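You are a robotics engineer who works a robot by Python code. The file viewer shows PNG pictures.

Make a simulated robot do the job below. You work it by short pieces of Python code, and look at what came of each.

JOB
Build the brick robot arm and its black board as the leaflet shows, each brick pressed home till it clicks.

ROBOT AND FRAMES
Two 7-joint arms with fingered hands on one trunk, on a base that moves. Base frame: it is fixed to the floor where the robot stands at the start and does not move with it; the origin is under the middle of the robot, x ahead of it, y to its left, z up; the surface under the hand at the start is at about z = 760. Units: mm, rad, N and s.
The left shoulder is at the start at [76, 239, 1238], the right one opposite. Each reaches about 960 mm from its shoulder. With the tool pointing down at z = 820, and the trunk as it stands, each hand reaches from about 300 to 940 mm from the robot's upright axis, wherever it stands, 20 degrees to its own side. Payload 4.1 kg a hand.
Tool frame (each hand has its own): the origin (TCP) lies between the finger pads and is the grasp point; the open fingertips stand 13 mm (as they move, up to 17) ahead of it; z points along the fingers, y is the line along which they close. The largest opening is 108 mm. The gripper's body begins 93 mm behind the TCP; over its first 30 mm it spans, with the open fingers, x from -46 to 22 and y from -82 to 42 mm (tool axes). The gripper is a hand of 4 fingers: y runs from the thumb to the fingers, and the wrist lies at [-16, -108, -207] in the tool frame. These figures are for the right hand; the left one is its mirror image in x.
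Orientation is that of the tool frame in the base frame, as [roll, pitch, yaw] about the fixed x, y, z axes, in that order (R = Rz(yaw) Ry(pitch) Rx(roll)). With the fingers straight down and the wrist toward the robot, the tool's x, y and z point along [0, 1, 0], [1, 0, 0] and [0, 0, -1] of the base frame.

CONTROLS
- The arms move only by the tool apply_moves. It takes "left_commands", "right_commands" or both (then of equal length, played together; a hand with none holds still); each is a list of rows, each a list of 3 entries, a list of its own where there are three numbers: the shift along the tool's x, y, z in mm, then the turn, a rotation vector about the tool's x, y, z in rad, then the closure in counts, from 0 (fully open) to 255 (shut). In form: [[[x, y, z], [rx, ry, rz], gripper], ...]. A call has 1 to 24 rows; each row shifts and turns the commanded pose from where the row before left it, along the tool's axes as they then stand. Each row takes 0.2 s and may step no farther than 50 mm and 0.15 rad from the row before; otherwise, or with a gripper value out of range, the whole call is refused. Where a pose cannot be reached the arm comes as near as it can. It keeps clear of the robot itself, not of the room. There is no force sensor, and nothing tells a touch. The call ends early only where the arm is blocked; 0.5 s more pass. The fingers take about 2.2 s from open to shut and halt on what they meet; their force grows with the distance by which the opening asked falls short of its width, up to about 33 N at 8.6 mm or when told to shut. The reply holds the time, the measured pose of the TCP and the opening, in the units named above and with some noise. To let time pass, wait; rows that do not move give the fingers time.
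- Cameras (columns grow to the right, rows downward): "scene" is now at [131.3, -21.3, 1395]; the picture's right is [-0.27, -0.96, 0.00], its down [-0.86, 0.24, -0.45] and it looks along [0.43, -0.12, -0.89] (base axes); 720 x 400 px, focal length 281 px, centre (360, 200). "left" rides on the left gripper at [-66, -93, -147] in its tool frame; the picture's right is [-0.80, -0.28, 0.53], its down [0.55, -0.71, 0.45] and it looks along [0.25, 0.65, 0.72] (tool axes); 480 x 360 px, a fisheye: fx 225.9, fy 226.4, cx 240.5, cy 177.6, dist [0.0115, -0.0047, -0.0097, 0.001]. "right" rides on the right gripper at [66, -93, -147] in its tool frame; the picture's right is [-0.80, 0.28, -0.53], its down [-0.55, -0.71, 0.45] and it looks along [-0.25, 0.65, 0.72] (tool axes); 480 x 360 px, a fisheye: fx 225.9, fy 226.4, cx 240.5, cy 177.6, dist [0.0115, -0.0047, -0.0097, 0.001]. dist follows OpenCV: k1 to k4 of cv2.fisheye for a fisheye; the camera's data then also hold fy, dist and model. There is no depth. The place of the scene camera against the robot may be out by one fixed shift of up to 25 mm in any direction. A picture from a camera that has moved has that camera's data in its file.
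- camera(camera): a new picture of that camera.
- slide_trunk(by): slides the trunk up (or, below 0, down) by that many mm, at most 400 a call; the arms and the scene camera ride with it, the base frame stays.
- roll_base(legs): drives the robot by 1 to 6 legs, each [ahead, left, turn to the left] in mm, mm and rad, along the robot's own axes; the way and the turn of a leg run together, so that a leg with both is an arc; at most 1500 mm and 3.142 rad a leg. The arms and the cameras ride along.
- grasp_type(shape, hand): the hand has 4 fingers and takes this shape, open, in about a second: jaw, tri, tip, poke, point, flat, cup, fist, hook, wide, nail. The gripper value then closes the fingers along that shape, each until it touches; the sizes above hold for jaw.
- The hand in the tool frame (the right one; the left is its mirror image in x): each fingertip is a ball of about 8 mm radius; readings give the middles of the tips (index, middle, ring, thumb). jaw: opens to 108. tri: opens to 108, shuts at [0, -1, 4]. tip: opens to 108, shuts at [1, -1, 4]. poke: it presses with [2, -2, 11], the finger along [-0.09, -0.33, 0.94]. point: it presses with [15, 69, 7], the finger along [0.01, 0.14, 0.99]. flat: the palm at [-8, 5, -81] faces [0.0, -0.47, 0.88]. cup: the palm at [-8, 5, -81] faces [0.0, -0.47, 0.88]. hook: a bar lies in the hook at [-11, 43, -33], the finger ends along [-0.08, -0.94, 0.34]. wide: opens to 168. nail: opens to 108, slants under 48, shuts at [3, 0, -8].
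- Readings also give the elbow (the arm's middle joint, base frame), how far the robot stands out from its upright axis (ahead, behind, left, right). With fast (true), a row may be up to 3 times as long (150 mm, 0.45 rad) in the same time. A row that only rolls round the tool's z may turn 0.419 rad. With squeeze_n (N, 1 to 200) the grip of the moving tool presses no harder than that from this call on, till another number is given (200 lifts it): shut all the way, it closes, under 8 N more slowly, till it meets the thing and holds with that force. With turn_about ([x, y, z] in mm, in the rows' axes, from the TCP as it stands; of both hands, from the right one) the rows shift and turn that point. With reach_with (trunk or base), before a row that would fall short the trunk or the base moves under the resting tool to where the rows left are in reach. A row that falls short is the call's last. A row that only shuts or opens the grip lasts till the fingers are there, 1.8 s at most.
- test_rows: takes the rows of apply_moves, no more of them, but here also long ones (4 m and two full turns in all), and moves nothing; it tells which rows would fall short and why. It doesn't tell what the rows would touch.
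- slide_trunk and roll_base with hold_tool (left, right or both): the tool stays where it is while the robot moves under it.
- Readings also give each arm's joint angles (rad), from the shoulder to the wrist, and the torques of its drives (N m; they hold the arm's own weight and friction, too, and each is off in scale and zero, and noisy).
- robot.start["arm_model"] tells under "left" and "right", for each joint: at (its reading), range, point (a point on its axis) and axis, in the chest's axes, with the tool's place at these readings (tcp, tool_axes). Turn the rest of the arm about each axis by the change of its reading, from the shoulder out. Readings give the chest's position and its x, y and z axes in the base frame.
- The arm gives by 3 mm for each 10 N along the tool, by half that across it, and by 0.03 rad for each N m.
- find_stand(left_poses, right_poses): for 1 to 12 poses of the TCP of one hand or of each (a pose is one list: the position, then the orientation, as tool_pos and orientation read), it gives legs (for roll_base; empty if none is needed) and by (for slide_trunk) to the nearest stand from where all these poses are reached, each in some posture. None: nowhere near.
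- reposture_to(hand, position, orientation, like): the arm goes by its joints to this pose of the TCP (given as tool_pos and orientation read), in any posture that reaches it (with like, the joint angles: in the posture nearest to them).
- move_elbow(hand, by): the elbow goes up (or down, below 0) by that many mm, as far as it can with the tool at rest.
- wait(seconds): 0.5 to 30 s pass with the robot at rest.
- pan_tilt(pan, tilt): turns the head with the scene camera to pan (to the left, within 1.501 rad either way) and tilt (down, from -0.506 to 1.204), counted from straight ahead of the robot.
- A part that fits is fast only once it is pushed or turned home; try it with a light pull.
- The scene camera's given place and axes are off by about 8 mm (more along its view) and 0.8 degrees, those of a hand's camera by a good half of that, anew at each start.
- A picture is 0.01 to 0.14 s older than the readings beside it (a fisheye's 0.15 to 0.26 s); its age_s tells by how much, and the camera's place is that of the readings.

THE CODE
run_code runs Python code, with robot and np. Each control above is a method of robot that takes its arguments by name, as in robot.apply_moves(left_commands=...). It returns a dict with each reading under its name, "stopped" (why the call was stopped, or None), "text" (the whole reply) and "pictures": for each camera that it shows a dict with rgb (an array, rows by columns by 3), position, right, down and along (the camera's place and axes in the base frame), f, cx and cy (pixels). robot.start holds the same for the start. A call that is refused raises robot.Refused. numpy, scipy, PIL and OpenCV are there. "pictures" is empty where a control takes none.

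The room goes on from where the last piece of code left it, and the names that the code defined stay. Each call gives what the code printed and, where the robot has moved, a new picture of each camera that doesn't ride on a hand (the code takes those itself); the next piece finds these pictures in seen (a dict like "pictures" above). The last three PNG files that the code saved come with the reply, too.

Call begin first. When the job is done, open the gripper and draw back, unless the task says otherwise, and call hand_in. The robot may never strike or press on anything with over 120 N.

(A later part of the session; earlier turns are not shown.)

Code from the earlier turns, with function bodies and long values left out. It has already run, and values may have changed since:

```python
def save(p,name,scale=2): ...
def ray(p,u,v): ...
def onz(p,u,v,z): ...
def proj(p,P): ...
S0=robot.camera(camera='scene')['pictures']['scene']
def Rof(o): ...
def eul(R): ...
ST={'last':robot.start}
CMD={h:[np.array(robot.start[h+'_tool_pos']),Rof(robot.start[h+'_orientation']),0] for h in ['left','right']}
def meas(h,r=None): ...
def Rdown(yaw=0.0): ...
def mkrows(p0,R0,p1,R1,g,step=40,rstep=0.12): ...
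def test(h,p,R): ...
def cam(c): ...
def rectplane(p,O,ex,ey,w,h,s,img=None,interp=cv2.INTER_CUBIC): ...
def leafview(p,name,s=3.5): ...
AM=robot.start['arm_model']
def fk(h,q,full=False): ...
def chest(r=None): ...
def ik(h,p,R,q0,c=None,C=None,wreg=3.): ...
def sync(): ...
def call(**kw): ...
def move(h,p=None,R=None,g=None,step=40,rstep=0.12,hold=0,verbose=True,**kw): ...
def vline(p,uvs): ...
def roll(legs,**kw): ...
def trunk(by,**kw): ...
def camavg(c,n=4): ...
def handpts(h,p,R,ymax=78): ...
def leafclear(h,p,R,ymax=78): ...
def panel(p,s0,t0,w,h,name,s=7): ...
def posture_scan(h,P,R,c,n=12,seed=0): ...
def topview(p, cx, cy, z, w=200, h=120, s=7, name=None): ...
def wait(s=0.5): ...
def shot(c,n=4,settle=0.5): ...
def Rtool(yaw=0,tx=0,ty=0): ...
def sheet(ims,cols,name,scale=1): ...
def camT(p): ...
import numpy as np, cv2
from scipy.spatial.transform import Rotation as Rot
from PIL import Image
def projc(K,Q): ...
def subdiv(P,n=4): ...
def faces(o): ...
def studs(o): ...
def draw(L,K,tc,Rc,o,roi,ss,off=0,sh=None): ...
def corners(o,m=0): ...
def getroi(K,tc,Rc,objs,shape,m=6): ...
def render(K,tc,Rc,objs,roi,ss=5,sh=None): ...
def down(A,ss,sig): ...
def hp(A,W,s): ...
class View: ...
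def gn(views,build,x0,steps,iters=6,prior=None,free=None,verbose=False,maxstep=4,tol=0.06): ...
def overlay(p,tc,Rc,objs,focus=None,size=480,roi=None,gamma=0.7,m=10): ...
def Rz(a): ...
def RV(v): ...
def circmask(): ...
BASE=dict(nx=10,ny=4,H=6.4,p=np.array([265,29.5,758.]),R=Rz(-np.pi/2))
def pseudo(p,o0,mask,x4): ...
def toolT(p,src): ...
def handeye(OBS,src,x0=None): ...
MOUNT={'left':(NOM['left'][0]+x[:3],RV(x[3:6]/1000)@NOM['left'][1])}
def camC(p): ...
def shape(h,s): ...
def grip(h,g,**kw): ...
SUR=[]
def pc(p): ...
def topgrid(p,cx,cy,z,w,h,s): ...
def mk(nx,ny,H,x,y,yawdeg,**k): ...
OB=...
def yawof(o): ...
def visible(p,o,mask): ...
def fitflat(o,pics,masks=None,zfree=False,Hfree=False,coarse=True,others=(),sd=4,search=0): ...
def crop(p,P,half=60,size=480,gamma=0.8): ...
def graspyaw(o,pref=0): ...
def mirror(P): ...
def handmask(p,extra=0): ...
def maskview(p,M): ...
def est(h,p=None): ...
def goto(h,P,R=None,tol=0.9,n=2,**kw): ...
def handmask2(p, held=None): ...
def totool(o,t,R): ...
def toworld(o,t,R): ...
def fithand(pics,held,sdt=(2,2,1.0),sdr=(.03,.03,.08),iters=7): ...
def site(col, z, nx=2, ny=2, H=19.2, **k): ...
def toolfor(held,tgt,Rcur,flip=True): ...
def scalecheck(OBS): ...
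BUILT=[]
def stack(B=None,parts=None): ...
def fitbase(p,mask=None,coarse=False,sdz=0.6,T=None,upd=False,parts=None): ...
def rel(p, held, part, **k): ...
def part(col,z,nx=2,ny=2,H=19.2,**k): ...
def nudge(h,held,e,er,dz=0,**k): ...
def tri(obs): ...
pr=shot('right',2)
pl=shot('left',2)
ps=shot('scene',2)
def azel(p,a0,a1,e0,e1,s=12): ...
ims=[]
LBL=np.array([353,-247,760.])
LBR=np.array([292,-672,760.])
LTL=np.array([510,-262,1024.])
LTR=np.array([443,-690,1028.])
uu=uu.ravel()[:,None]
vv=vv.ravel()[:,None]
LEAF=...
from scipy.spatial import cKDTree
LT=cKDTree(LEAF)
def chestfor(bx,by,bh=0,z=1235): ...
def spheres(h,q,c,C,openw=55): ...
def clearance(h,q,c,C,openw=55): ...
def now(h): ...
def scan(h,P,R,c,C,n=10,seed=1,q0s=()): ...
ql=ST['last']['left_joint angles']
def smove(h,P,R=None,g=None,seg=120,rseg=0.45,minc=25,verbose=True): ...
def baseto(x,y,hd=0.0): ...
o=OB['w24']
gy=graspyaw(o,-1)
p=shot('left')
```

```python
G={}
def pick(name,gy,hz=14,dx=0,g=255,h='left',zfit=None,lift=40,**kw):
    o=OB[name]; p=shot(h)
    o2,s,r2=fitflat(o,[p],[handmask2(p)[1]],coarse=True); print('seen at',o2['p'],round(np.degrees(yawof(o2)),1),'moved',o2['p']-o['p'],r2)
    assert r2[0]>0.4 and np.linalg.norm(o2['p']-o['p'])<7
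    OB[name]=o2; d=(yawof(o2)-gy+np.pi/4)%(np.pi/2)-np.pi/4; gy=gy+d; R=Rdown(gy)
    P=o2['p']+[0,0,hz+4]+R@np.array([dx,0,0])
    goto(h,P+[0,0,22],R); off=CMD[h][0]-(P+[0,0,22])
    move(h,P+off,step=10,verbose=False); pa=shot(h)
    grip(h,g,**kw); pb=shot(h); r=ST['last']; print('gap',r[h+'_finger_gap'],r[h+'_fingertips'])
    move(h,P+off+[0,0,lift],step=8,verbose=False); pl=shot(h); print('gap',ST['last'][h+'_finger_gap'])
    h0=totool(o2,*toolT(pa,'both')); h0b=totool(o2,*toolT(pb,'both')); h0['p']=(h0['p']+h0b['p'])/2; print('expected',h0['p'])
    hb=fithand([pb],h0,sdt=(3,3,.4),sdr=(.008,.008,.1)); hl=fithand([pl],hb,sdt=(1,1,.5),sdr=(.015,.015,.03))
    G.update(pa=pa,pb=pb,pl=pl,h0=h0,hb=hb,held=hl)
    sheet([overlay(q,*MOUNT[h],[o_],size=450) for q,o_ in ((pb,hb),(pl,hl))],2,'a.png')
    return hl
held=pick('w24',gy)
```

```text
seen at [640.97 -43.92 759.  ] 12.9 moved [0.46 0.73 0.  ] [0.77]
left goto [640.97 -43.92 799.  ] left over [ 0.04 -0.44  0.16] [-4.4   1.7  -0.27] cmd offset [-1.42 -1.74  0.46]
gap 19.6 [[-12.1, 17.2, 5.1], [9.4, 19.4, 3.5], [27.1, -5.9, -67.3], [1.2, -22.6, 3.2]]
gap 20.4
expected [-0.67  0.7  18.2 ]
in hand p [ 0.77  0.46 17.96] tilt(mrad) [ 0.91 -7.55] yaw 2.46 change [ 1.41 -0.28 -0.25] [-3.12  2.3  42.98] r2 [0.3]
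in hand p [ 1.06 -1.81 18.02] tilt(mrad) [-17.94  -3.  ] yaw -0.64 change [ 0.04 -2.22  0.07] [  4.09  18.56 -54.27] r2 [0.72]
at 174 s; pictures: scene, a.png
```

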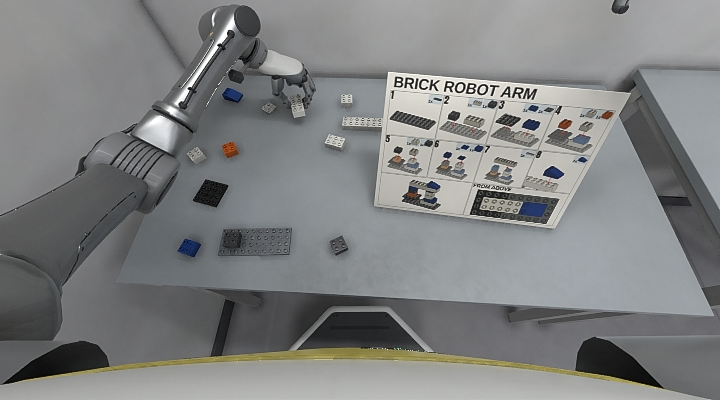

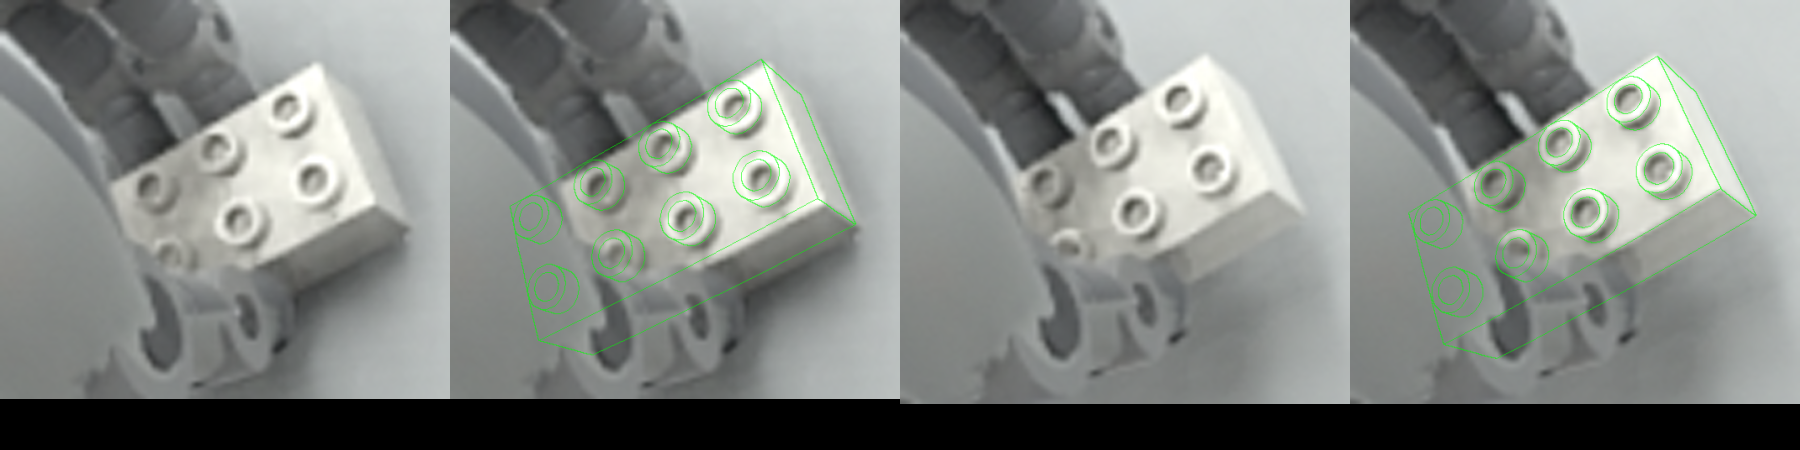

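```python
def fithand(pics,held,sdt=(2,2,1.0),sdr=(.03,.03,.08),iters=7,coarse=True,quiet=False):
    h=pics[0]['cam']; a,B=MOUNT[h]; c=np.array([0,0,held['H']*0.7])
    def build(x,i):
        R=RV(x[3:])@held['R']; return [dict(held,R=R,p=held['p']+held['R']@c-R@c+x[:3])],a,B,None
    best=None
    for cs in ([False,True] if coarse else [False]):
        x=np.zeros(6); pr=(np.zeros(6),np.r_[sdt,sdr])
        if cs:
            views=[View(p,build(x,0)[0],a,B,mask=handmask2(p,build(x,0)[0][0])[0],band=3,sig=1.4,hps=4) for p in pics]
            x,sd=gn(views,build,x,[.6,.6,.4,.02,.02,.03],iters=6,prior=pr,free=lambda i:[0,1,5])
        for rep in range(2):
            views=[View(p,build(x,0)[0],a,B,mask=handmask2(p,build(x,0)[0][0])[0],band=2) for p in pics]
            x,sd=gn(views,build,x,[.3,.3,.4,.02,.02,.015],iters=iters if rep==0 else 3,prior=pr)
        sc=np.mean([v.r2 for v in views])
        if best is None or sc>best[0]: best=(sc,x.copy())
    sc,x=best; o=build(x,0)[0][0]; z=o['R'][:,2]; G['r2']=sc
    if not quiet: print('in hand p',o['p'],'tilt',z[:2]*1000,'yaw',round(np.degrees(np.arctan2(o['R'][1,0],o['R'][0,0])),2),'change',x[:3],x[3:]*1000,'r2',round(sc,2))
    return o
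def hover(pt,h='left',yaw=0,up=35):
    held=G['held']; tg=toworld(pt,BASE['p'],BASE['R']); P,R=toolfor(held,tg,Rdown(yaw))
    smove(h,P+[0,0,up+25],R); move(h,P+[0,0,up],R,verbose=False)
    p=shot(h); G['held']=held=fithand([p],held,sdt=(1,1,.3),sdr=(.015,.015,.03))
    e,er,B,hw=rel(p,held,pt,coarse=True,upd=True); G.update(p=p,e=e,er=er)
    Image.fromarray(overlay(p,*camC(p),stack(B)+[hw],size=600)).save('a.png')
def align(pt,h='left',heights=(9,6.5),tol=0.5):
    held=G['held']; e,er=G['e'],G['er']
    for i in range(5):
        dz=heights[min(i,len(heights)-1)]
        nudge(h,held,e*([1,1,1] if i==0 else [.8,.8,1]),er*(1 if i==0 else 0.6),dz=dz,step=10,verbose=False)
        p=shot(h); e,er,B,hw=rel(p,held,pt,upd=True)
        if i>=len(heights)-1 and np.abs(e[:2]).max()<tol and abs(er[2])<0.008: break
    h2=fithand([p],held,sdt=(1,1,.3),sdr=(.015,.015,.03),coarse=False)
    G.update(p=p,e=e,er=er)
    Image.fromarray(overlay(p,*camC(p),stack(B)+[hw],focus=[len(BUILT)+1],size=700,m=25)).save('b.png')
smove('left',[600,-40,880])
smove('left',[450,0,900],Rdown(0))
baseto(-200,-200)
pt=part(7,6.4,4,2)
hover(pt); align(pt)
```

```text
left at [599.8 -34.2 877.9] {'leaf': 207, 'lwall': 153, 'fwall': 190, 'table': 174} q [0.712, 0.508, -0.379, 1.538, 1.196, -1.487, -0.705]
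left at [450.7   2.  898. ] {'leaf': 216, 'lwall': 194, 'fwall': 336, 'table': 69} q [0.25, 0.337, -0.407, 2.281, 0.093, -1.787, 0.592]
base [-202.9, -198.5, -0.001] None L [331.4, 3.6, 898.3] R [379.8, -537.7, 1170.9]
left at [270.4  -2.7 844.5] {'leaf': 249, 'lwall': 204, 'fwall': 516, 'table': 139} q [0.033, 0.333, -0.499, 2.344, -0.037, -1.649, 0.606]
in hand p [-0.54 -2.21 18.02] tilt [13.24  8.38] yaw 3.22 change [-1.17 -0.24 -0.  ] [ 11.54 -31.35  67.46] r2 0.67
plate [267.19  29.28 759.38] -89.59 r2 0.66
  brick must move [  0.47   1.25 -35.28] turn(mrad) [29.27 -7.19 64.98]
plate [266.8   29.02 759.39] -89.54 r2 0.72
  brick must move [ 0.97  0.06 -9.2 ] turn(mrad) [ 1.62 -4.65  2.81]
plate [266.88  29.26 759.22] -89.58 r2 0.73
  brick must move [ 0.12 -0.17 -6.74] turn(mrad) [ 1.44 -4.59  2.82]
in hand p [-0.63 -1.91 17.94] tilt [ 3.42 16.89] yaw 3.59 change [-0.22  0.42 -0.08] [8.45 9.73 6.43] r2 0.76
at 186 s; pictures: scene, a.png, b.png
```

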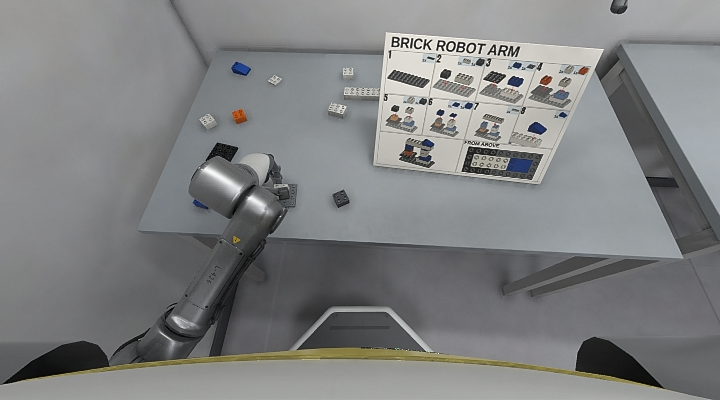

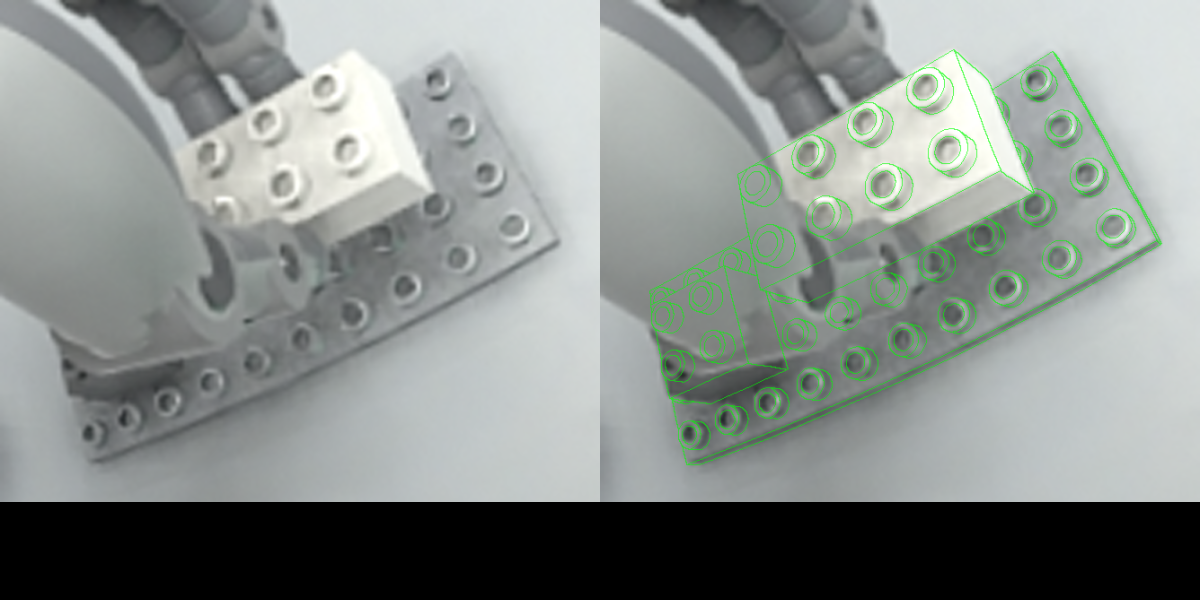

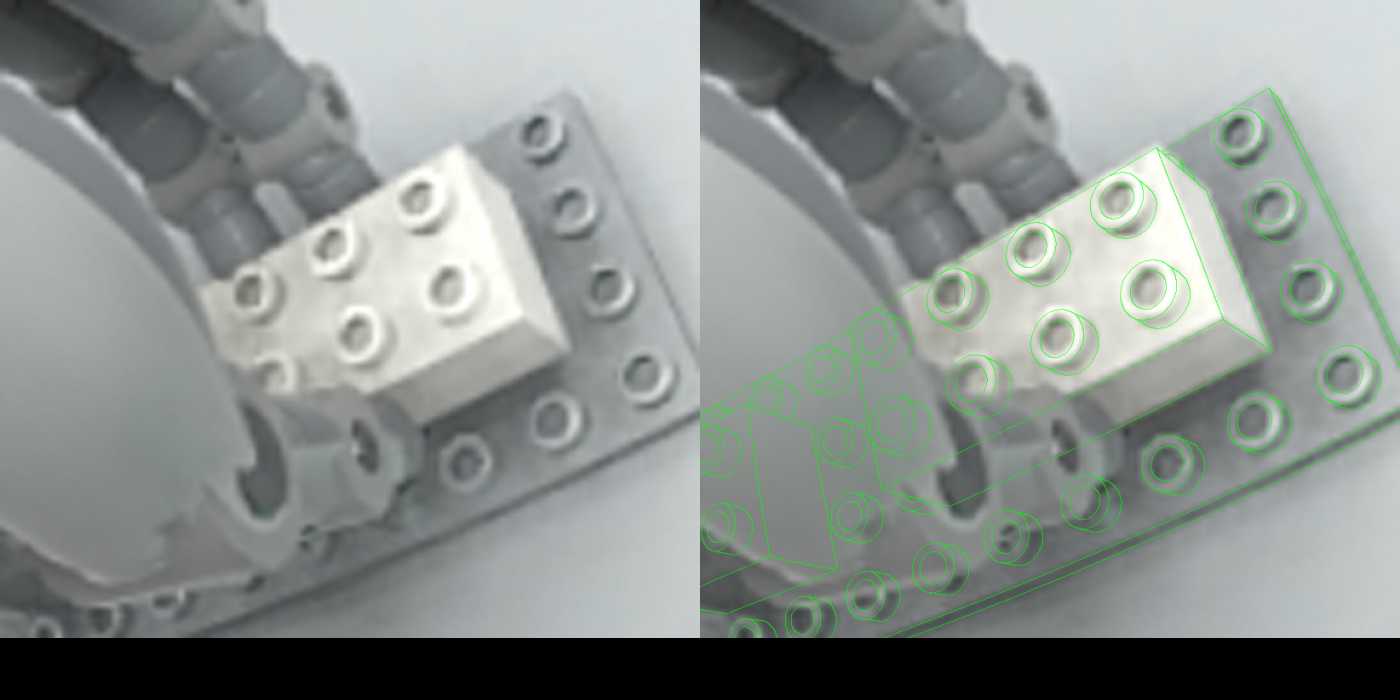

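```python
def press(pt,h='left',levels=(2,-1,-4,-7,-10),extra=1,stopz=1.4):
    held=G['held']; e=G['e']; P0=CMD[h][0].copy()+[0.6*e[0],0.6*e[1],e[2]]; G['P0']=P0; done=0
    for zc in levels:
        move(h,P0+[0,0,zc],step=2.5,verbose=False); p=shot(h,n=3,settle=0.8); r=ST['last']
        h2=fithand([p],held,sdt=(1,1,.7),coarse=False,quiet=True)
        B=fitbase(p,handmask2(p,h2)[1],upd=True); t,R=toolT(p,'both'); hw=totool(toworld(h2,t,R),B['p'],B['R']); hw0=totool(toworld(held,t,R),B['p'],B['R'])
        d=hw['p']-pt['p']; print('  cmd',zc,'tool',np.array(r[h+'_tool_pos']),'brick off',d,'tilt',hw['R'][:2,2]*1000,'rigid z',round(hw0['p'][2]-pt['p'][2],2),'slip',h2['p']-held['p'],'r2',round(G['r2'],2),'tq',r[h+'_joint torques'][0],r[h+'_joint torques'][3])
        G.update(p=p,zc=zc,hw=hw)
        if d[2]<stopz and zc<0: done+=1
        if done>extra: break
        if np.abs(d[:2]).max()>2.0 or np.abs(hw['R'][:2,2]).max()>0.09: print('askew'); break
    Image.fromarray(overlay(p,*camC(p),stack(B,BUILT+[pt]),focus=[len(BUILT)+1],size=700,m=25)).save('b.png')
    return done
G['held']=fithand([G['p']],G['held'],sdt=(1,1,.3),sdr=(.015,.015,.03),coarse=False)
G['e'],G['er'],B,hw=rel(G['p'],G['held'],pt)
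press(pt,levels=(2,-1,-4,-7,-10,-13))
```

```text
in hand p [-0.63 -1.91 17.94] tilt [ 3.42 16.89] yaw 3.59 change [-0.22  0.42 -0.08] [8.45 9.73 6.43] r2 0.76
plate [266.88  29.26 759.23] -89.58 r2 0.73
  brick must move [-0.19 -0.1  -6.81] turn(mrad) [ -7.78 -13.71   9.05]
plate [267.63  28.43 759.21] -89.78 r2 0.74
  cmd 2 tool [269.5  -3.  786.5] brick off [0.04 0.23 3.32] tilt [-0.57 12.95] rigid z 3.27 slip [-0.16  0.14 -0.05] r2 0.75 tq 6.63 5.3
plate [268.24  28.57 759.15] -90.47 r2 0.76
  cmd -1 tool [270.5  -3.1 786.2] brick off [0.04 0.23 3.36] tilt [-1.82  0.72] rigid z 2.6 slip [ 0.12  0.03 -0.76] r2 0.72 tq 4.55 3.21
plate [268.55  28.88 759.33] -90.17 r2 0.73
  cmd -4 tool [270.7  -3.2 785.7] brick off [0.03 0.09 3.25] tilt [3.44 0.29] rigid z 1.92 slip [ 0.62 -0.18 -1.32] r2 0.74 tq 2.7 1.73
plate [268.25  29.11 759.83] -90.26 r2 0.74
  cmd -7 tool [270.3  -1.9 784.2] brick off [-0.17  0.36  0.73] tilt [14.39 -1.87] rigid z -0.09 slip [ 0.06 -0.38 -0.82] r2 0.78 tq 3.11 1.46
plate [267.79  28.97 759.39] -90.25 r2 0.73
  cmd -10 tool [270.2  -1.9 784.1] brick off [-0.13  0.43  0.66] tilt [14.52 -9.09] rigid z -0.25 slip [ 0.07 -0.25 -0.91] r2 0.78 tq 0.36 -0.44
at 194 s; pictures: scene, b.png
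```

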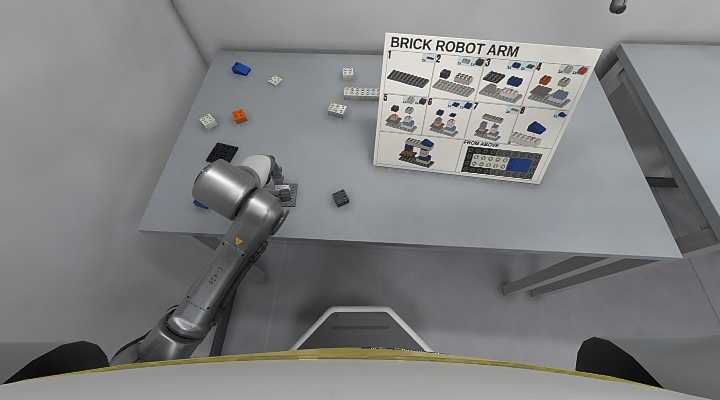

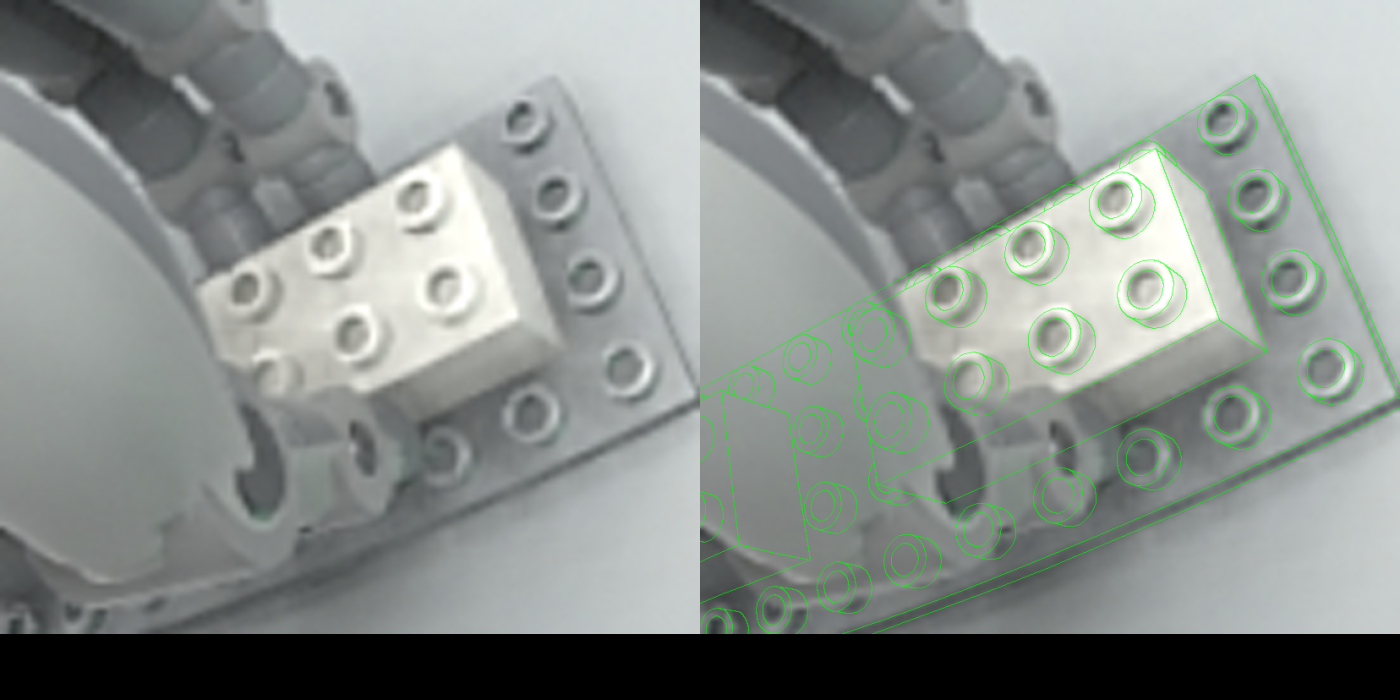

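```python
def release(pt,h='left',g=150,up=45,add=True):
    move(h,G['P0']+[0,0,-1.0],step=5,verbose=False); wait(0.5)
    grip(h,g); move(h,CMD[h][0]+[0,0,up],step=12,verbose=False)
    if add: BUILT.append(pt)
    p=shot(h); B=fitbase(p,upd=True); S=stack(B)
    o3,s,r2=fitflat(S[-1],[p],[handmask2(p)[1]],zfree=True,coarse=False,others=S[:-1]); print('seat error',totool(o3,B['p'],B['R'])['p']-BUILT[-1]['p'],r2)
    Image.fromarray(overlay(p,*camC(p),S,size=800,m=10)).save('a.png'); G['p']=p
press(pt,levels=(-13,))
release(pt)
```

```text
STOPPED: stopped in row 8 (left hand): the arm was blocked; the commanded pose is now the measured one ['stopped in row 8 (left hand): the arm was blocked; the commanded pose is now the measured one']
Traceback (most recent call last):
  File "code38", line 9, in <module>
    press(pt,levels=(-13,))
    ~~~~~^^^^^^^^^^^^^^^^^^
  File "code37", line 5, in press
    move(h,P0+[0,0,zc],step=2.5,verbose=False); p=shot(h,n=3,settle=0.8); r=ST['last']
    ~~~~^^^^^^^^^^^^^^^^^^^^^^^^^^^^^^^^^^^^^^
  File "code5", line 41, in move
    CMD[h]=[*meas(h),g]; raise RuntimeError('move fell short at %s'%meas(h)[0])
                         ^^^^^^^^^^^^^^^^^^^^^^^^^^^^^^^^^^^^^^^^^^^^^^^^^^^^^^
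RuntimeError: move fell short at [277.   -1.7 784.6]
at 196 s; pictures: scene
```

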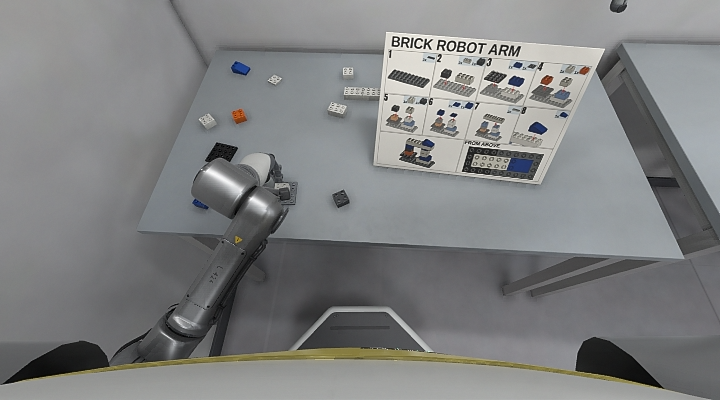

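```python
print(ST['last']['text'])
p=shot('left'); print(ST['last']['left_tool_pos'],ST['last']['left_joint torques'],ST['last']['left_fingertips'])
sync()
grip('left',150); move('left',CMD['left'][0]+[0,0,45],step=12)
BUILT.append(pt)
p=shot('left'); BASE['p'][0]+=5; B=fitbase(p,upd=True,coarse=True); S=stack(B)
Image.fromarray(overlay(p,*camC(p),S,size=800,m=10)).save('a.png')
```

```text
time_s: 196.3
left_tool_pos: [277.0, -1.7, 784.6]
left_orientation: [3.121, -0.009, 1.626]
left_finger_gap: 21.2
left_shape: tri
left_fingertips: [[-10.2, 17.0, 4.0], [9.9, 16.6, 3.0], [26.6, -4.2, -71.2], [1.6, -23.1, 2.4]]
left_joint angles: [-0.047, 0.304, -0.534, 2.19, -0.169, -1.457, 0.644]
left_joint torques: [4.81, 1.62, 1.18, 4.79, -0.31, 0.05, 0.06]
left_elbow: [-123.6, 137.7, 859.5]
right_tool_pos: [382.5, -536.8, 1169.2]
right_orientation: [-3.137, 0.001, 1.568]
right_finger_gap: 107.8
right_shape: jaw
right_fingertips: [[8.7, 60.4, 3.8], [-9.9, 61.5, 4.2], [-28.4, 62.4, 0.1], [-7.0, -60.9, 2.2]]
right_joint angles: [1.133, 1.492, -0.705, 1.878, -1.751, 1.365, -2.45]
right_joint torques: [16.69, 9.74, 9.55, -2.09, 0.67, -0.71, 0.2]
right_elbow: [43.6, -782.7, 1304.3]
left joints allow a turn about the tool's z of: [5.411, -1.047]
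trunk travel left (down, up): [-740.0, 200.0]
robot x, y, heading: [-202.5, -198.5, -0.001]
stands out: [665.0, 289.0, 412.0, 654.0]
chest position: [-195.1, -199.7, 1231.1]
chest axes: [[1.0, -0.0003, -0.004], [0.0003, 1.0, 0.0009], [0.004, -0.0009, 1.0]]
head pan, tilt: [0.0, 1.1]
stopped in row 8 (left hand): the arm was blocked; the commanded pose is now the measured one
[274.5, -2.9, 782.8] [5.04, 1.58, 1.27, 4.99, -0.53, 0.22, -0.01] [[-11.0, 16.5, 3.8], [9.9, 16.6, 3.0], [26.6, -4.2, -71.2], [1.6, -23.1, 2.4]]
left at [275.1  -2.1 825.3] err [ 0.6  0.8 -2.5] rot [ 2.11 -1.88 -1.02] gap 46.2 t 199.8
plate [271.83  27.54 760.48] -89.96 r2 0.69
at 200 s; pictures: scene, a.png
```

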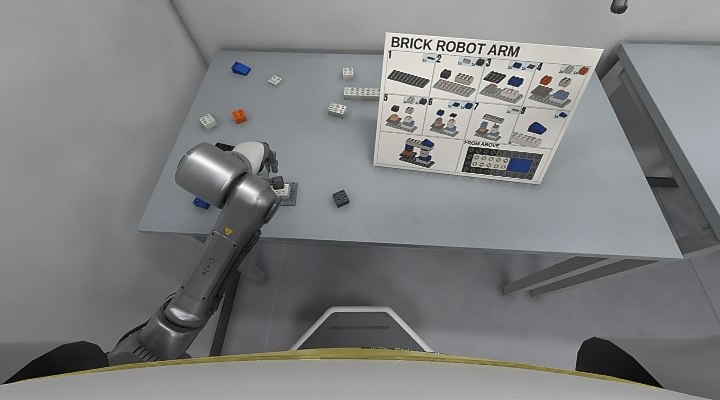

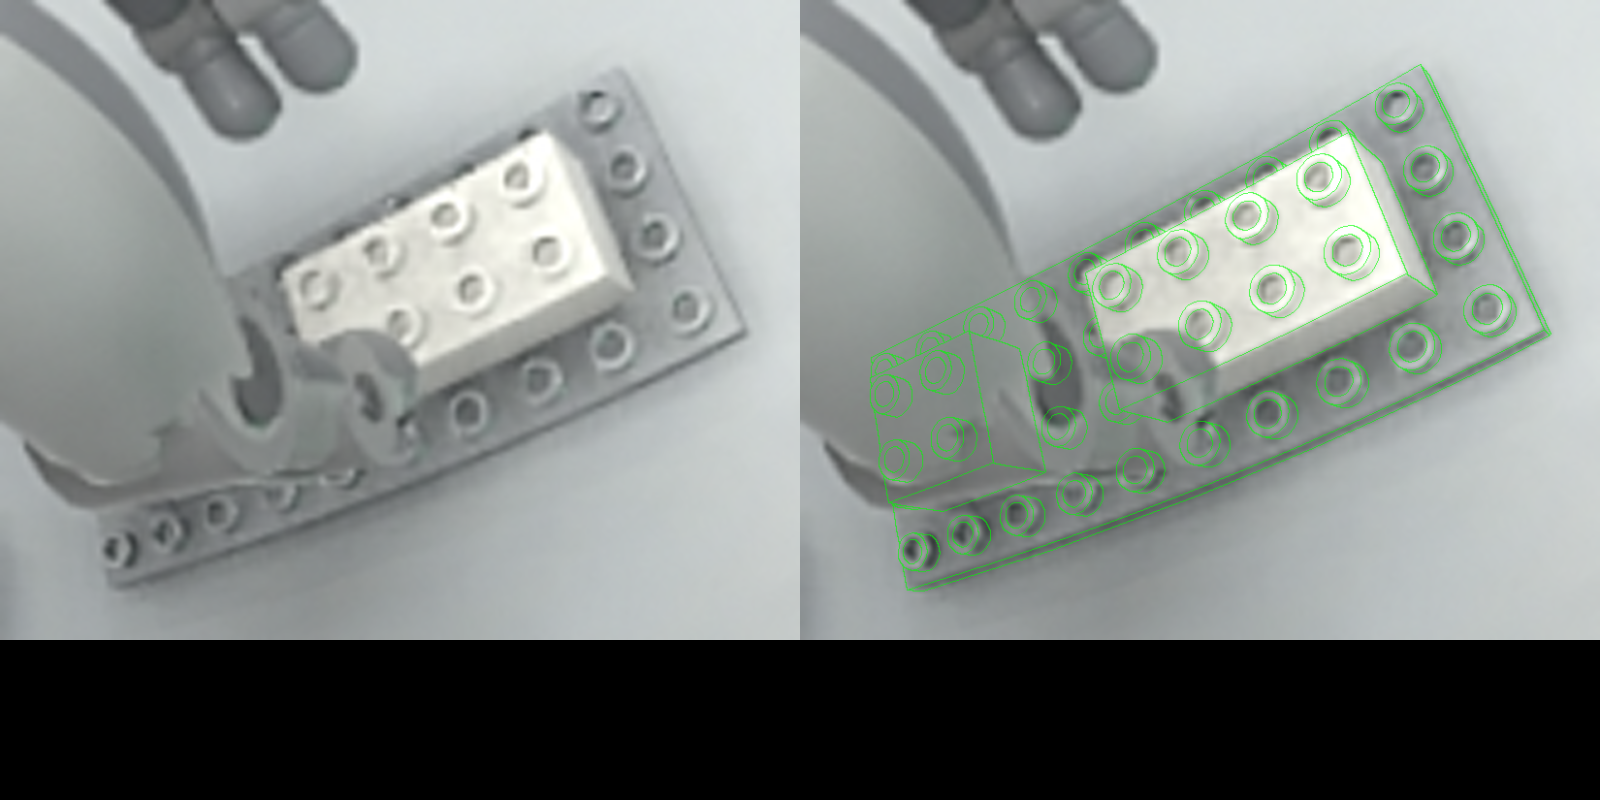

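```python
MAXOVER=16
def setP0(h='left'):
    e=G['e']; assert -12<e[2]<-4, e
    G['P0']=CMD[h][0].copy()+[0.6*e[0],0.6*e[1],e[2]]; G['e']=None
def press(pt,h='left',levels=(2,-1,-4,-7,-10,-13),extra=1,stopz=1.5):
    held=G['held']; P0=G['P0']; done=0
    for zc in levels:
        assert zc>=-MAXOVER and (P0[2]+zc)>meas(h)[0][2]-MAXOVER-4
        move(h,P0+[0,0,zc],step=2.5,verbose=False); p=shot(h,n=3,settle=0.8); r=ST['last']
        h2=fithand([p],G.get('hlast',held) if zc!=levels[0] else held,sdt=(1,1,.7),coarse=False,quiet=True); G['hlast']=h2
        B=fitbase(p,handmask2(p,h2)[1],upd=True); t,R=toolT(p,'both'); hw=totool(toworld(h2,t,R),B['p'],B['R']); hw0=totool(toworld(held,t,R),B['p'],B['R'])
        d=hw['p']-pt['p']; print('  cmd',zc,'tool',np.array(r[h+'_tool_pos']),'brick off',d,'tilt',hw['R'][:2,2]*1000,'rigid z',round(hw0['p'][2]-pt['p'][2],2),'slip',h2['p']-held['p'],'r2',round(G['r2'],2),'tq',r[h+'_joint torques'][0],r[h+'_joint torques'][3])
        G.update(p=p,zc=zc,hw=hw)
        if d[2]<stopz and zc<0: done+=1
        if done>extra: break
        if np.abs(d[:2]).max()>2.0 or np.abs(hw['R'][:2,2]).max()>0.09: print('askew'); break
    Image.fromarray(overlay(p,*camC(p),stack(B,BUILT+[pt]),focus=[len(BUILT)+1],size=700,m=25)).save('b.png')
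    return done
def align(pt,h='left',heights=(9,6.5),tol=0.5):
    held=G['held']; e,er=G['e'],G['er']; P_=[]
    for i in range(5):
        dz=heights[min(i,len(heights)-1)]
        nudge(h,held,e*([1,1,1] if i==0 else [.8,.8,1]),er*(1 if i==0 else np.array([.5,.5,.7])),dz=dz,step=10,verbose=False)
        p=shot(h); P_=(P_+[p])[-2:]; held=fithand(P_,held,sdt=(1,1,.25),sdr=(.012,.012,.03),coarse=False)
        e,er,B,hw=rel(p,held,pt,upd=True)
        if i>=len(heights)-1 and np.abs(e[:2]).max()<tol and abs(er[2])<0.01: break
    G.update(p=p,e=e,er=er,held=held); setP0(h)
    Image.fromarray(overlay(p,*camC(p),stack(B)+[hw],focus=[len(BUILT)+1],size=700,m=25)).save('b.png')
o=OB['black']; gy=graspyaw(o); print(np.degrees(gy))
smove('left',[330,60,860],Rdown(0),g=60)
smove('left',[o['p'][0],o['p'][1],815],Rdown(gy))
p=shot('left'); o2,s,r2=fitflat(o,[p],[handmask2(p)[1]]); print(o2['p'],np.degrees(yawof(o2)),r2,ST['last']['left_finger_gap'],ST['last']['left_fingertips']); OB['black']=o2
Rg=Rdown(graspyaw(o2))@RV([-0.016,0,0]); print(Rg@np.array([0,40,4.1]),Rg@np.array([0,-40,2.7]))
P=o2['p']*[1,1,0]+Rg@np.array([-1.5,0,0])
goto('left',P+[0,0,785],Rg); off=CMD['left'][0]-(P+[0,0,785])
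for z in [776,774,772,770,768]:
    move('left',P+off+[0,0,z],step=4,verbose=False); p=shot('left',1); r=ST['last']; print(z,toolT(p,'both')[0],r['left_joint torques'],r['left_fingertips'])
```

```text
-16.300577945987527
left at [330.   62.  857.5] {'leaf': 301, 'lwall': 170, 'fwall': 461, 'table': 153} q [0.134, 0.415, -0.312, 2.234, 0.166, -1.616, 0.524]
left at [397.1 161.2 811.6] {'leaf': 382, 'lwall': 96, 'fwall': 397, 'table': 106} q [0.18, 0.62, -0.169, 1.908, 0.607, -1.265, 0.12]
[394.83 161.73 759.  ] -16.31424328273313 [0.81] 82.4 [[-9.2, 48.1, 4.5], [9.5, 49.4, 4.2], [27.4, -8.0, -59.5], [6.2, -48.9, 3.8]]
[ 38.45 -11.25  -3.46] [-38.34  11.22  -3.34]
left goto [394.41 160.29 785.  ] left over [-0.57  0.48  0.15] [ 1.81 -0.19  3.81] cmd offset [ 1.42 -0.56  3.65]
776 [394.45 161.04 775.45] [10.96, 12.81, 6.62, 5.75, -0.71, 0.98, 0.11] [[-9.2, 48.1, 4.5], [9.5, 49.4, 4.2], [27.4, -8.0, -59.5], [6.2, -48.9, 3.8]]
774 [395.47 160.41 775.25] [11.36, 12.15, 6.07, 5.45, -0.67, 0.97, 0.19] [[-9.2, 48.1, 4.5], [9.5, 49.4, 4.2], [27.4, -8.0, -59.5], [6.2, -48.9, 3.8]]
772 [394.43 159.82 773.07] [11.63, 12.29, 5.99, 5.6, -0.68, 0.87, 0.17] [[-9.2, 48.1, 4.5], [9.5, 49.4, 4.2], [27.4, -8.0, -59.5], [6.2, -48.9, 3.8]]
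770 [395.75 160.26 772.44] [10.49, 11.39, 5.07, 4.84, -0.6, 0.5, 0.08] [[-9.2, 48.1, 4.5], [8.6, 48.5, 3.5], [27.4, -8.0, -59.5], [5.8, -49.3, 2.9]]
768 [396.19 159.67 772.19] [9.0, 12.13, 4.27, 3.39, -0.48, 0.21, 0.05] [[-9.2, 48.1, 4.5], [8.6, 48.5, 3.5], [27.4, -8.0, -59.5], [6.2, -49.8, 2.7]]
at 212 s; pictures: scene
```

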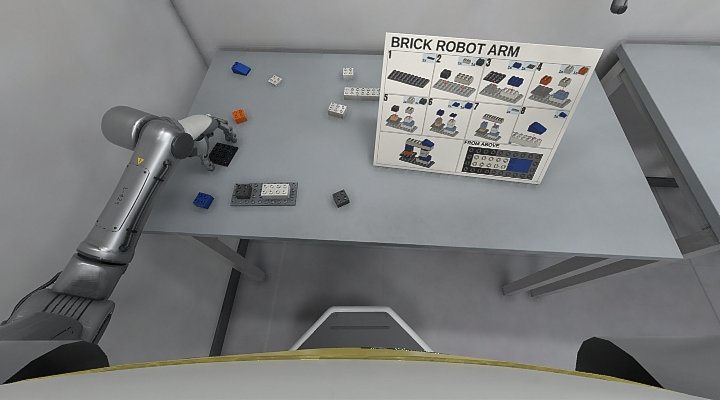

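```python
move('left',P+off+[-0.7,0,770.5],step=4,verbose=False); pa=shot('left')
grip('left',255,squeeze_n=12); pb=shot('left',settle=1); r=ST['last']; print(r['left_finger_gap'],r['left_fingertips'],r['left_tool_pos'])
move('left',P+off+[0,0,790],step=4,verbose=False); pl=shot('left'); r=ST['last']; print(r['left_finger_gap'],r['left_fingertips'],r['left_tool_pos'])
sheet([crop(q,toolT(q,'both')[0],70,600,0.6) for q in (pa,pb,pl)],3,'a.png')
```

```text
61.2 [[-8.4, 33.1, 4.5], [9.6, 32.1, 4.0], [27.4, -8.0, -59.5], [5.5, -45.7, 2.9]] [395.7, 159.7, 773.1]
6.6 [[-10.3, 7.1, 5.4], [10.3, 10.9, 4.1], [27.1, -7.0, -59.4], [-0.8, -15.6, 2.7]] [397.0, 160.6, 790.0]
at 217 s; pictures: scene, a.png
```

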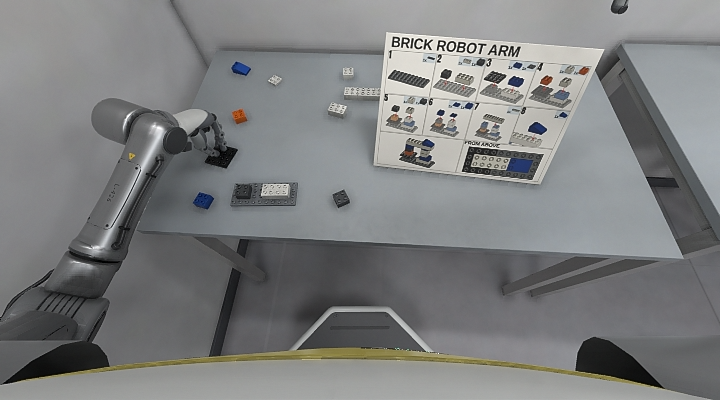

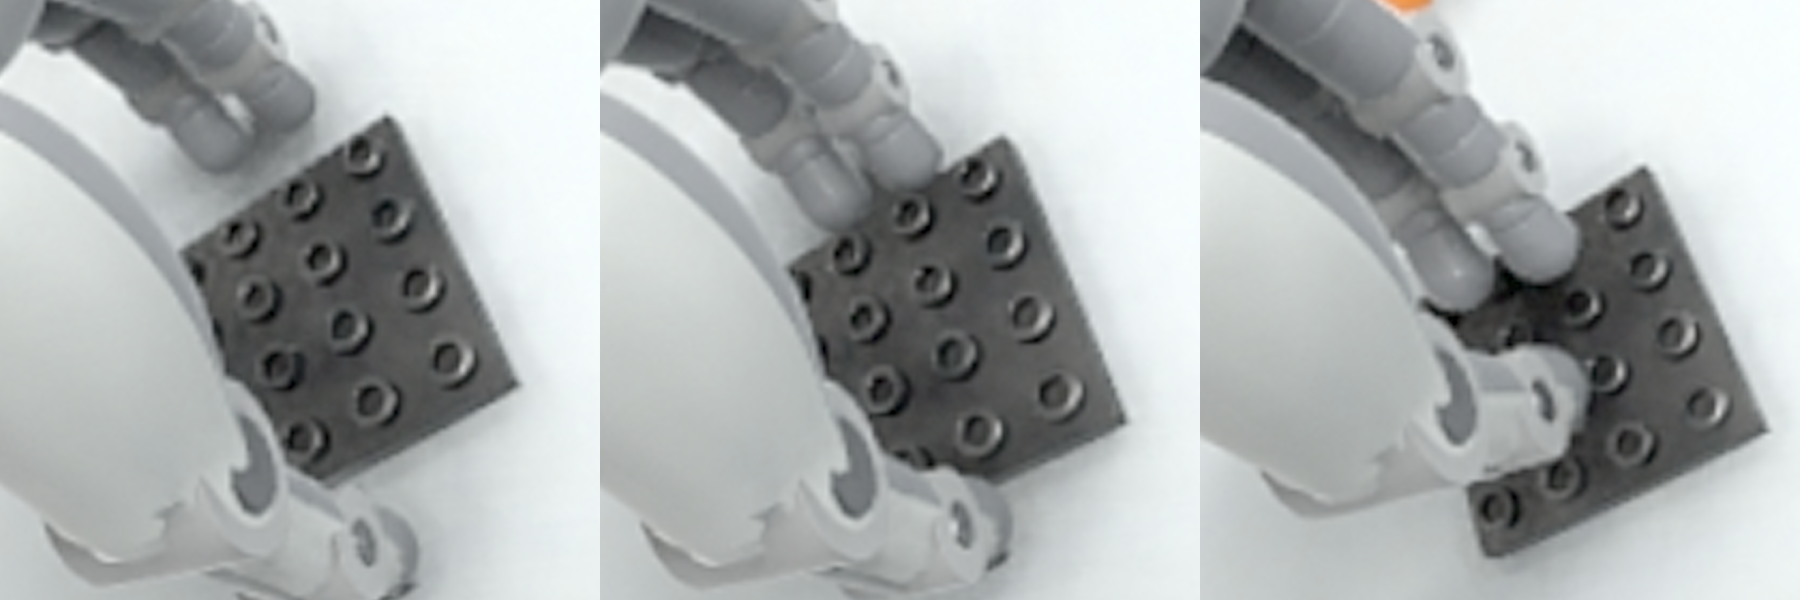

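```python
def refit(name,h='left',**k):
    p=shot(h); o2,s,r2=fitflat(OB[name],[p],[handmask2(p)[1]],**k); print(name,'at',o2['p'],round(np.degrees(yawof(o2)),1),r2); 
    if r2[0]>0.45: OB[name]=o2
    return p,o2,r2[0]
move('left',CMD['left'][0]+[0,0,20],g=75,hold=3,verbose=False); grip('left',75)
OB['black']['p']+=Rdown(gy)@np.array([0,-5,0])
p,o2,r2=refit('black',sd=8); assert r2>0.6
Rg=Rdown(graspyaw(o2))@RV([-0.016,0,0]); P=o2['p']*[1,1,0]+Rg@np.array([-1.5,0,0])
goto('left',P+[0,0,780],Rg,tol=0.6); off=CMD['left'][0]-(P+[0,0,780])
move('left',P+off+[0,0,772.3],step=4,verbose=False); pa=shot('left'); r=ST['last']; print(toolT(pa,'both')[0],r['left_joint torques'],r['left_fingertips'])
grip('left',255,squeeze_n=5); L=[pa]
for dz in [0,0,1.5,3,5,8]:
    move('left',P+off+[0,0,772.3+dz],step=4,verbose=False); q=shot('left',2,settle=0.7); L.append(q); r=ST['last']; print(dz,r['left_finger_gap'],r['left_fingertips'],toolT(q,'both')[0])
sheet([crop(q,toolT(q,'both')[0],70,450,0.6) for q in L],4,'a.png')
```

```text
black at [391.4  163.67 759.  ] -17.5 [0.79]
left goto [390.95 162.24 780.  ] left over [-0.38  0.72 -0.13] [-0.49 -1.96 -1.96] cmd offset [-0.08 -1.78  3.51]
[390.29 161.46 772.98] [11.5, 12.18, 5.96, 5.93, -0.68, 0.95, 0.1] [[-9.9, 46.0, 5.0], [10.4, 45.8, 3.4], [27.1, -7.0, -59.4], [5.6, -46.2, 3.5]]
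0 55.7 [[-9.9, 35.1, 4.3], [9.1, 35.0, 3.7], [27.1, -5.7, -68.6], [3.7, -37.2, 2.4]] [391.6  161.35 774.45]
0 55.5 [[-9.9, 35.1, 4.3], [9.1, 35.0, 3.7], [27.2, -4.7, -69.4], [3.7, -37.2, 2.4]] [391.58 161.37 774.73]
1.5 46.9 [[-10.7, 32.0, 4.8], [10.0, 32.0, 4.4], [27.2, -4.7, -69.4], [3.4, -31.6, 3.4]] [391.71 160.42 777.88]
3 46.1 [[-9.9, 31.6, 5.4], [10.1, 31.1, 5.0], [27.2, -4.7, -69.4], [3.1, -32.2, 2.7]] [391.64 161.28 776.84]
5 46.0 [[-9.9, 31.6, 5.4], [9.0, 31.2, 4.4], [27.2, -4.7, -69.4], [3.1, -32.2, 2.7]] [391.81 159.56 778.69]
8 41.3 [[-8.6, 25.7, 3.7], [8.9, 28.7, 3.6], [27.2, -4.7, -69.4], [1.1, -28.0, 2.5]] [390.34 161.11 781.03]
at 232 s; pictures: scene, a.png
```

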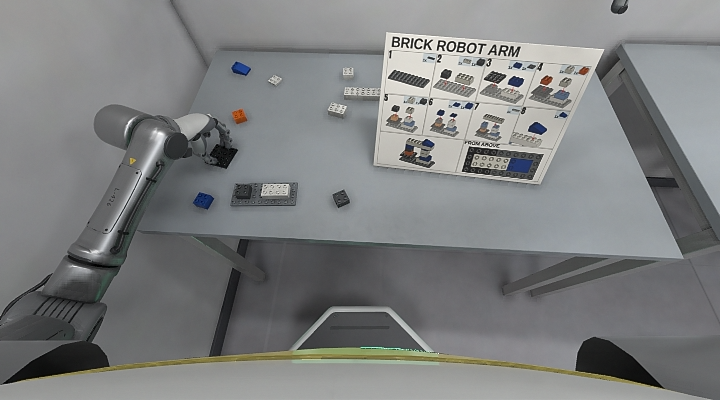

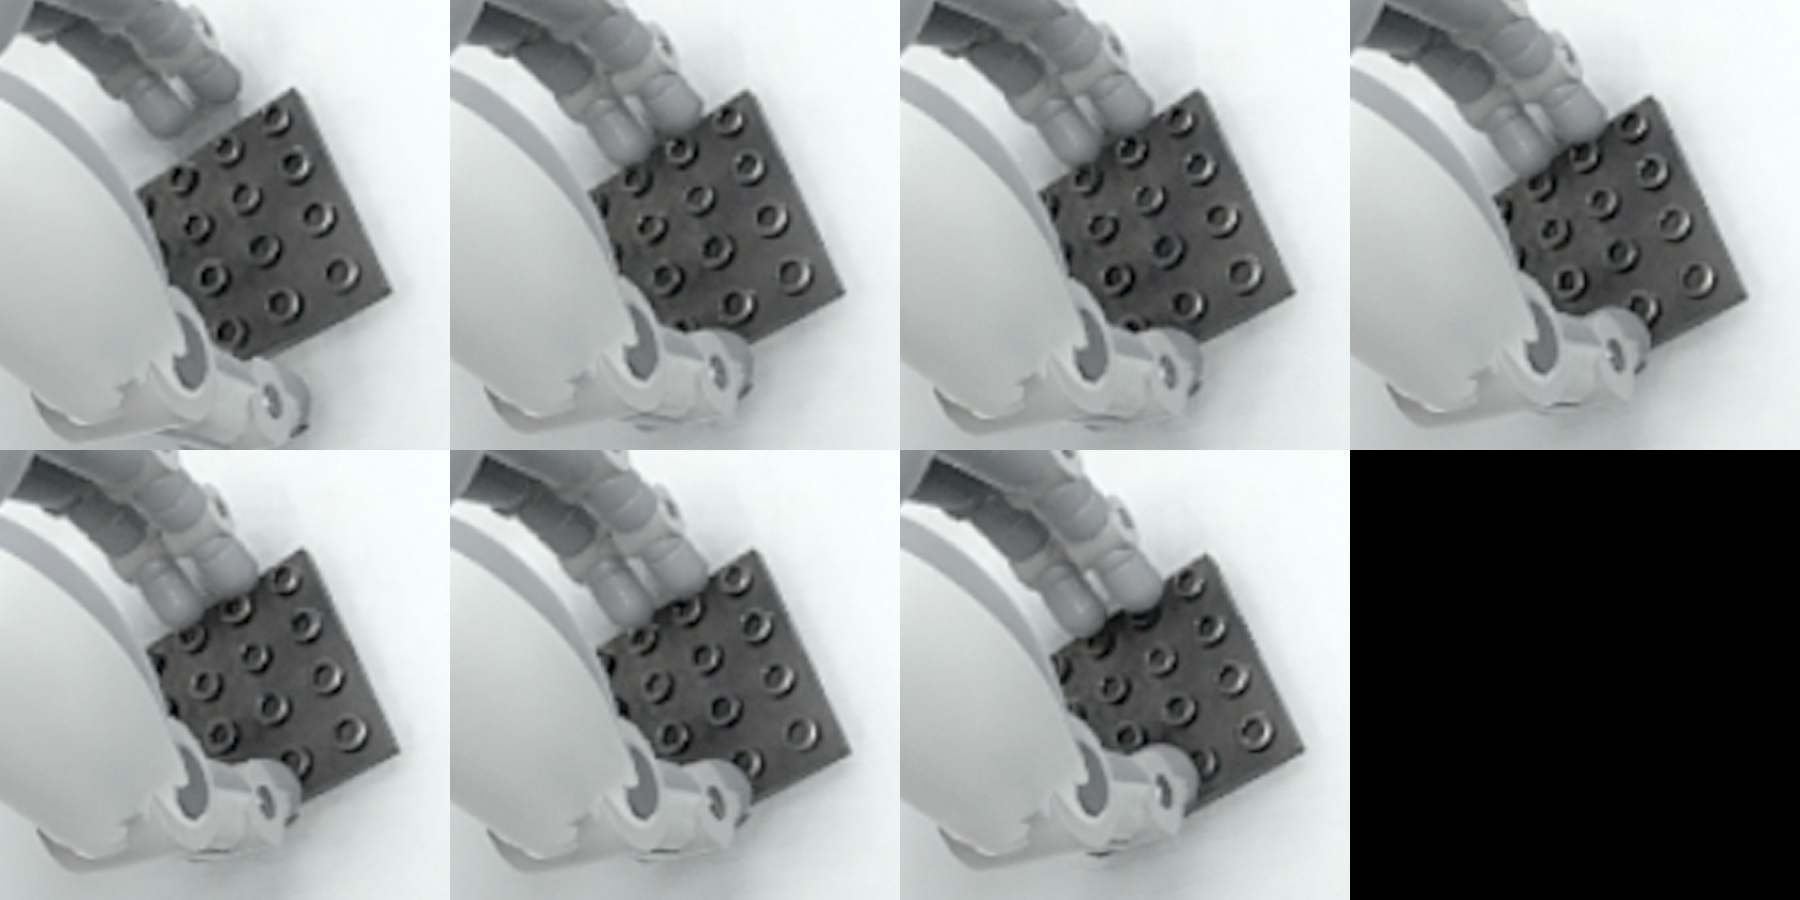

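```python
grip('left',75,squeeze_n=200); move('left',CMD['left'][0]+[0,0,40],step=15,verbose=False)
p,o2,r2=refit('black',sd=6)
smove('left',[330,60,900],Rdown(0))
smove('right',[330,-250,1150],Rdown(0.4))
smove('right',[350,-140,1000],Rdown(0.75))
shape('right','nail'); ims=[]
for g in [60,90,100,110,120,130,140,180]:
    grip('right',g); q=shot('left',3); r=ST['last']; print(g,r['right_finger_gap'],r['right_fingertips'][0],r['right_fingertips'][3])
    t,R=meas('right'); ims.append(np.clip(rectplane(pc(q),t+R@np.array([0,-70,-50]),R[:,1],R[:,2],140,75,4.5,img=q['f32'])*1.5,0,255).astype(np.uint8))
sheet(ims,3,'a.png'); save(q,'b.png')
```

```text
black at [390.3  162.22 759.  ] -17.3 [0.81]
left at [329.9  58.8 896.9] {'leaf': 303, 'lwall': 155, 'fwall': 459, 'table': 160} q [0.201, 0.457, -0.312, 2.3, 0.223, -1.719, 0.574]
right at [ 330.1 -249.1 1147.6] {'leaf': 191, 'lwall': 590, 'fwall': 438, 'table': 442} q [1.419, 0.892, -0.862, 2.023, -1.913, 1.543, -2.168]
right at [ 350.4 -139.3  996. ] {'leaf': 156, 'lwall': 489, 'fwall': 427, 'table': 291} q [1.258, 0.625, -1.052, 1.826, -2.114, 1.225, -2.461]
60 85.5 [-0.5, 49.0, 4.7] [-6.4, -48.9, 4.2]
90 69.5 [0.2, 42.0, 3.2] [-4.0, -42.4, 0.9]
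100 67.7 [1.4, 27.4, 1.0] [-2.4, -26.8, -0.2]
110 62.0 [-0.9, 37.3, -0.9] [-2.6, -38.9, -1.4]
120 57.1 [-0.7, 36.9, -3.2] [-3.2, -36.8, -3.7]
130 52.7 [-0.3, 34.6, -6.2] [-1.6, -34.5, -6.0]
140 49.0 [1.0, 31.1, -7.6] [-2.1, -32.9, -7.8]
180 32.4 [1.1, 24.0, -7.4] [-0.6, -24.3, -8.8]
at 258 s; pictures: scene, a.png, b.png
```

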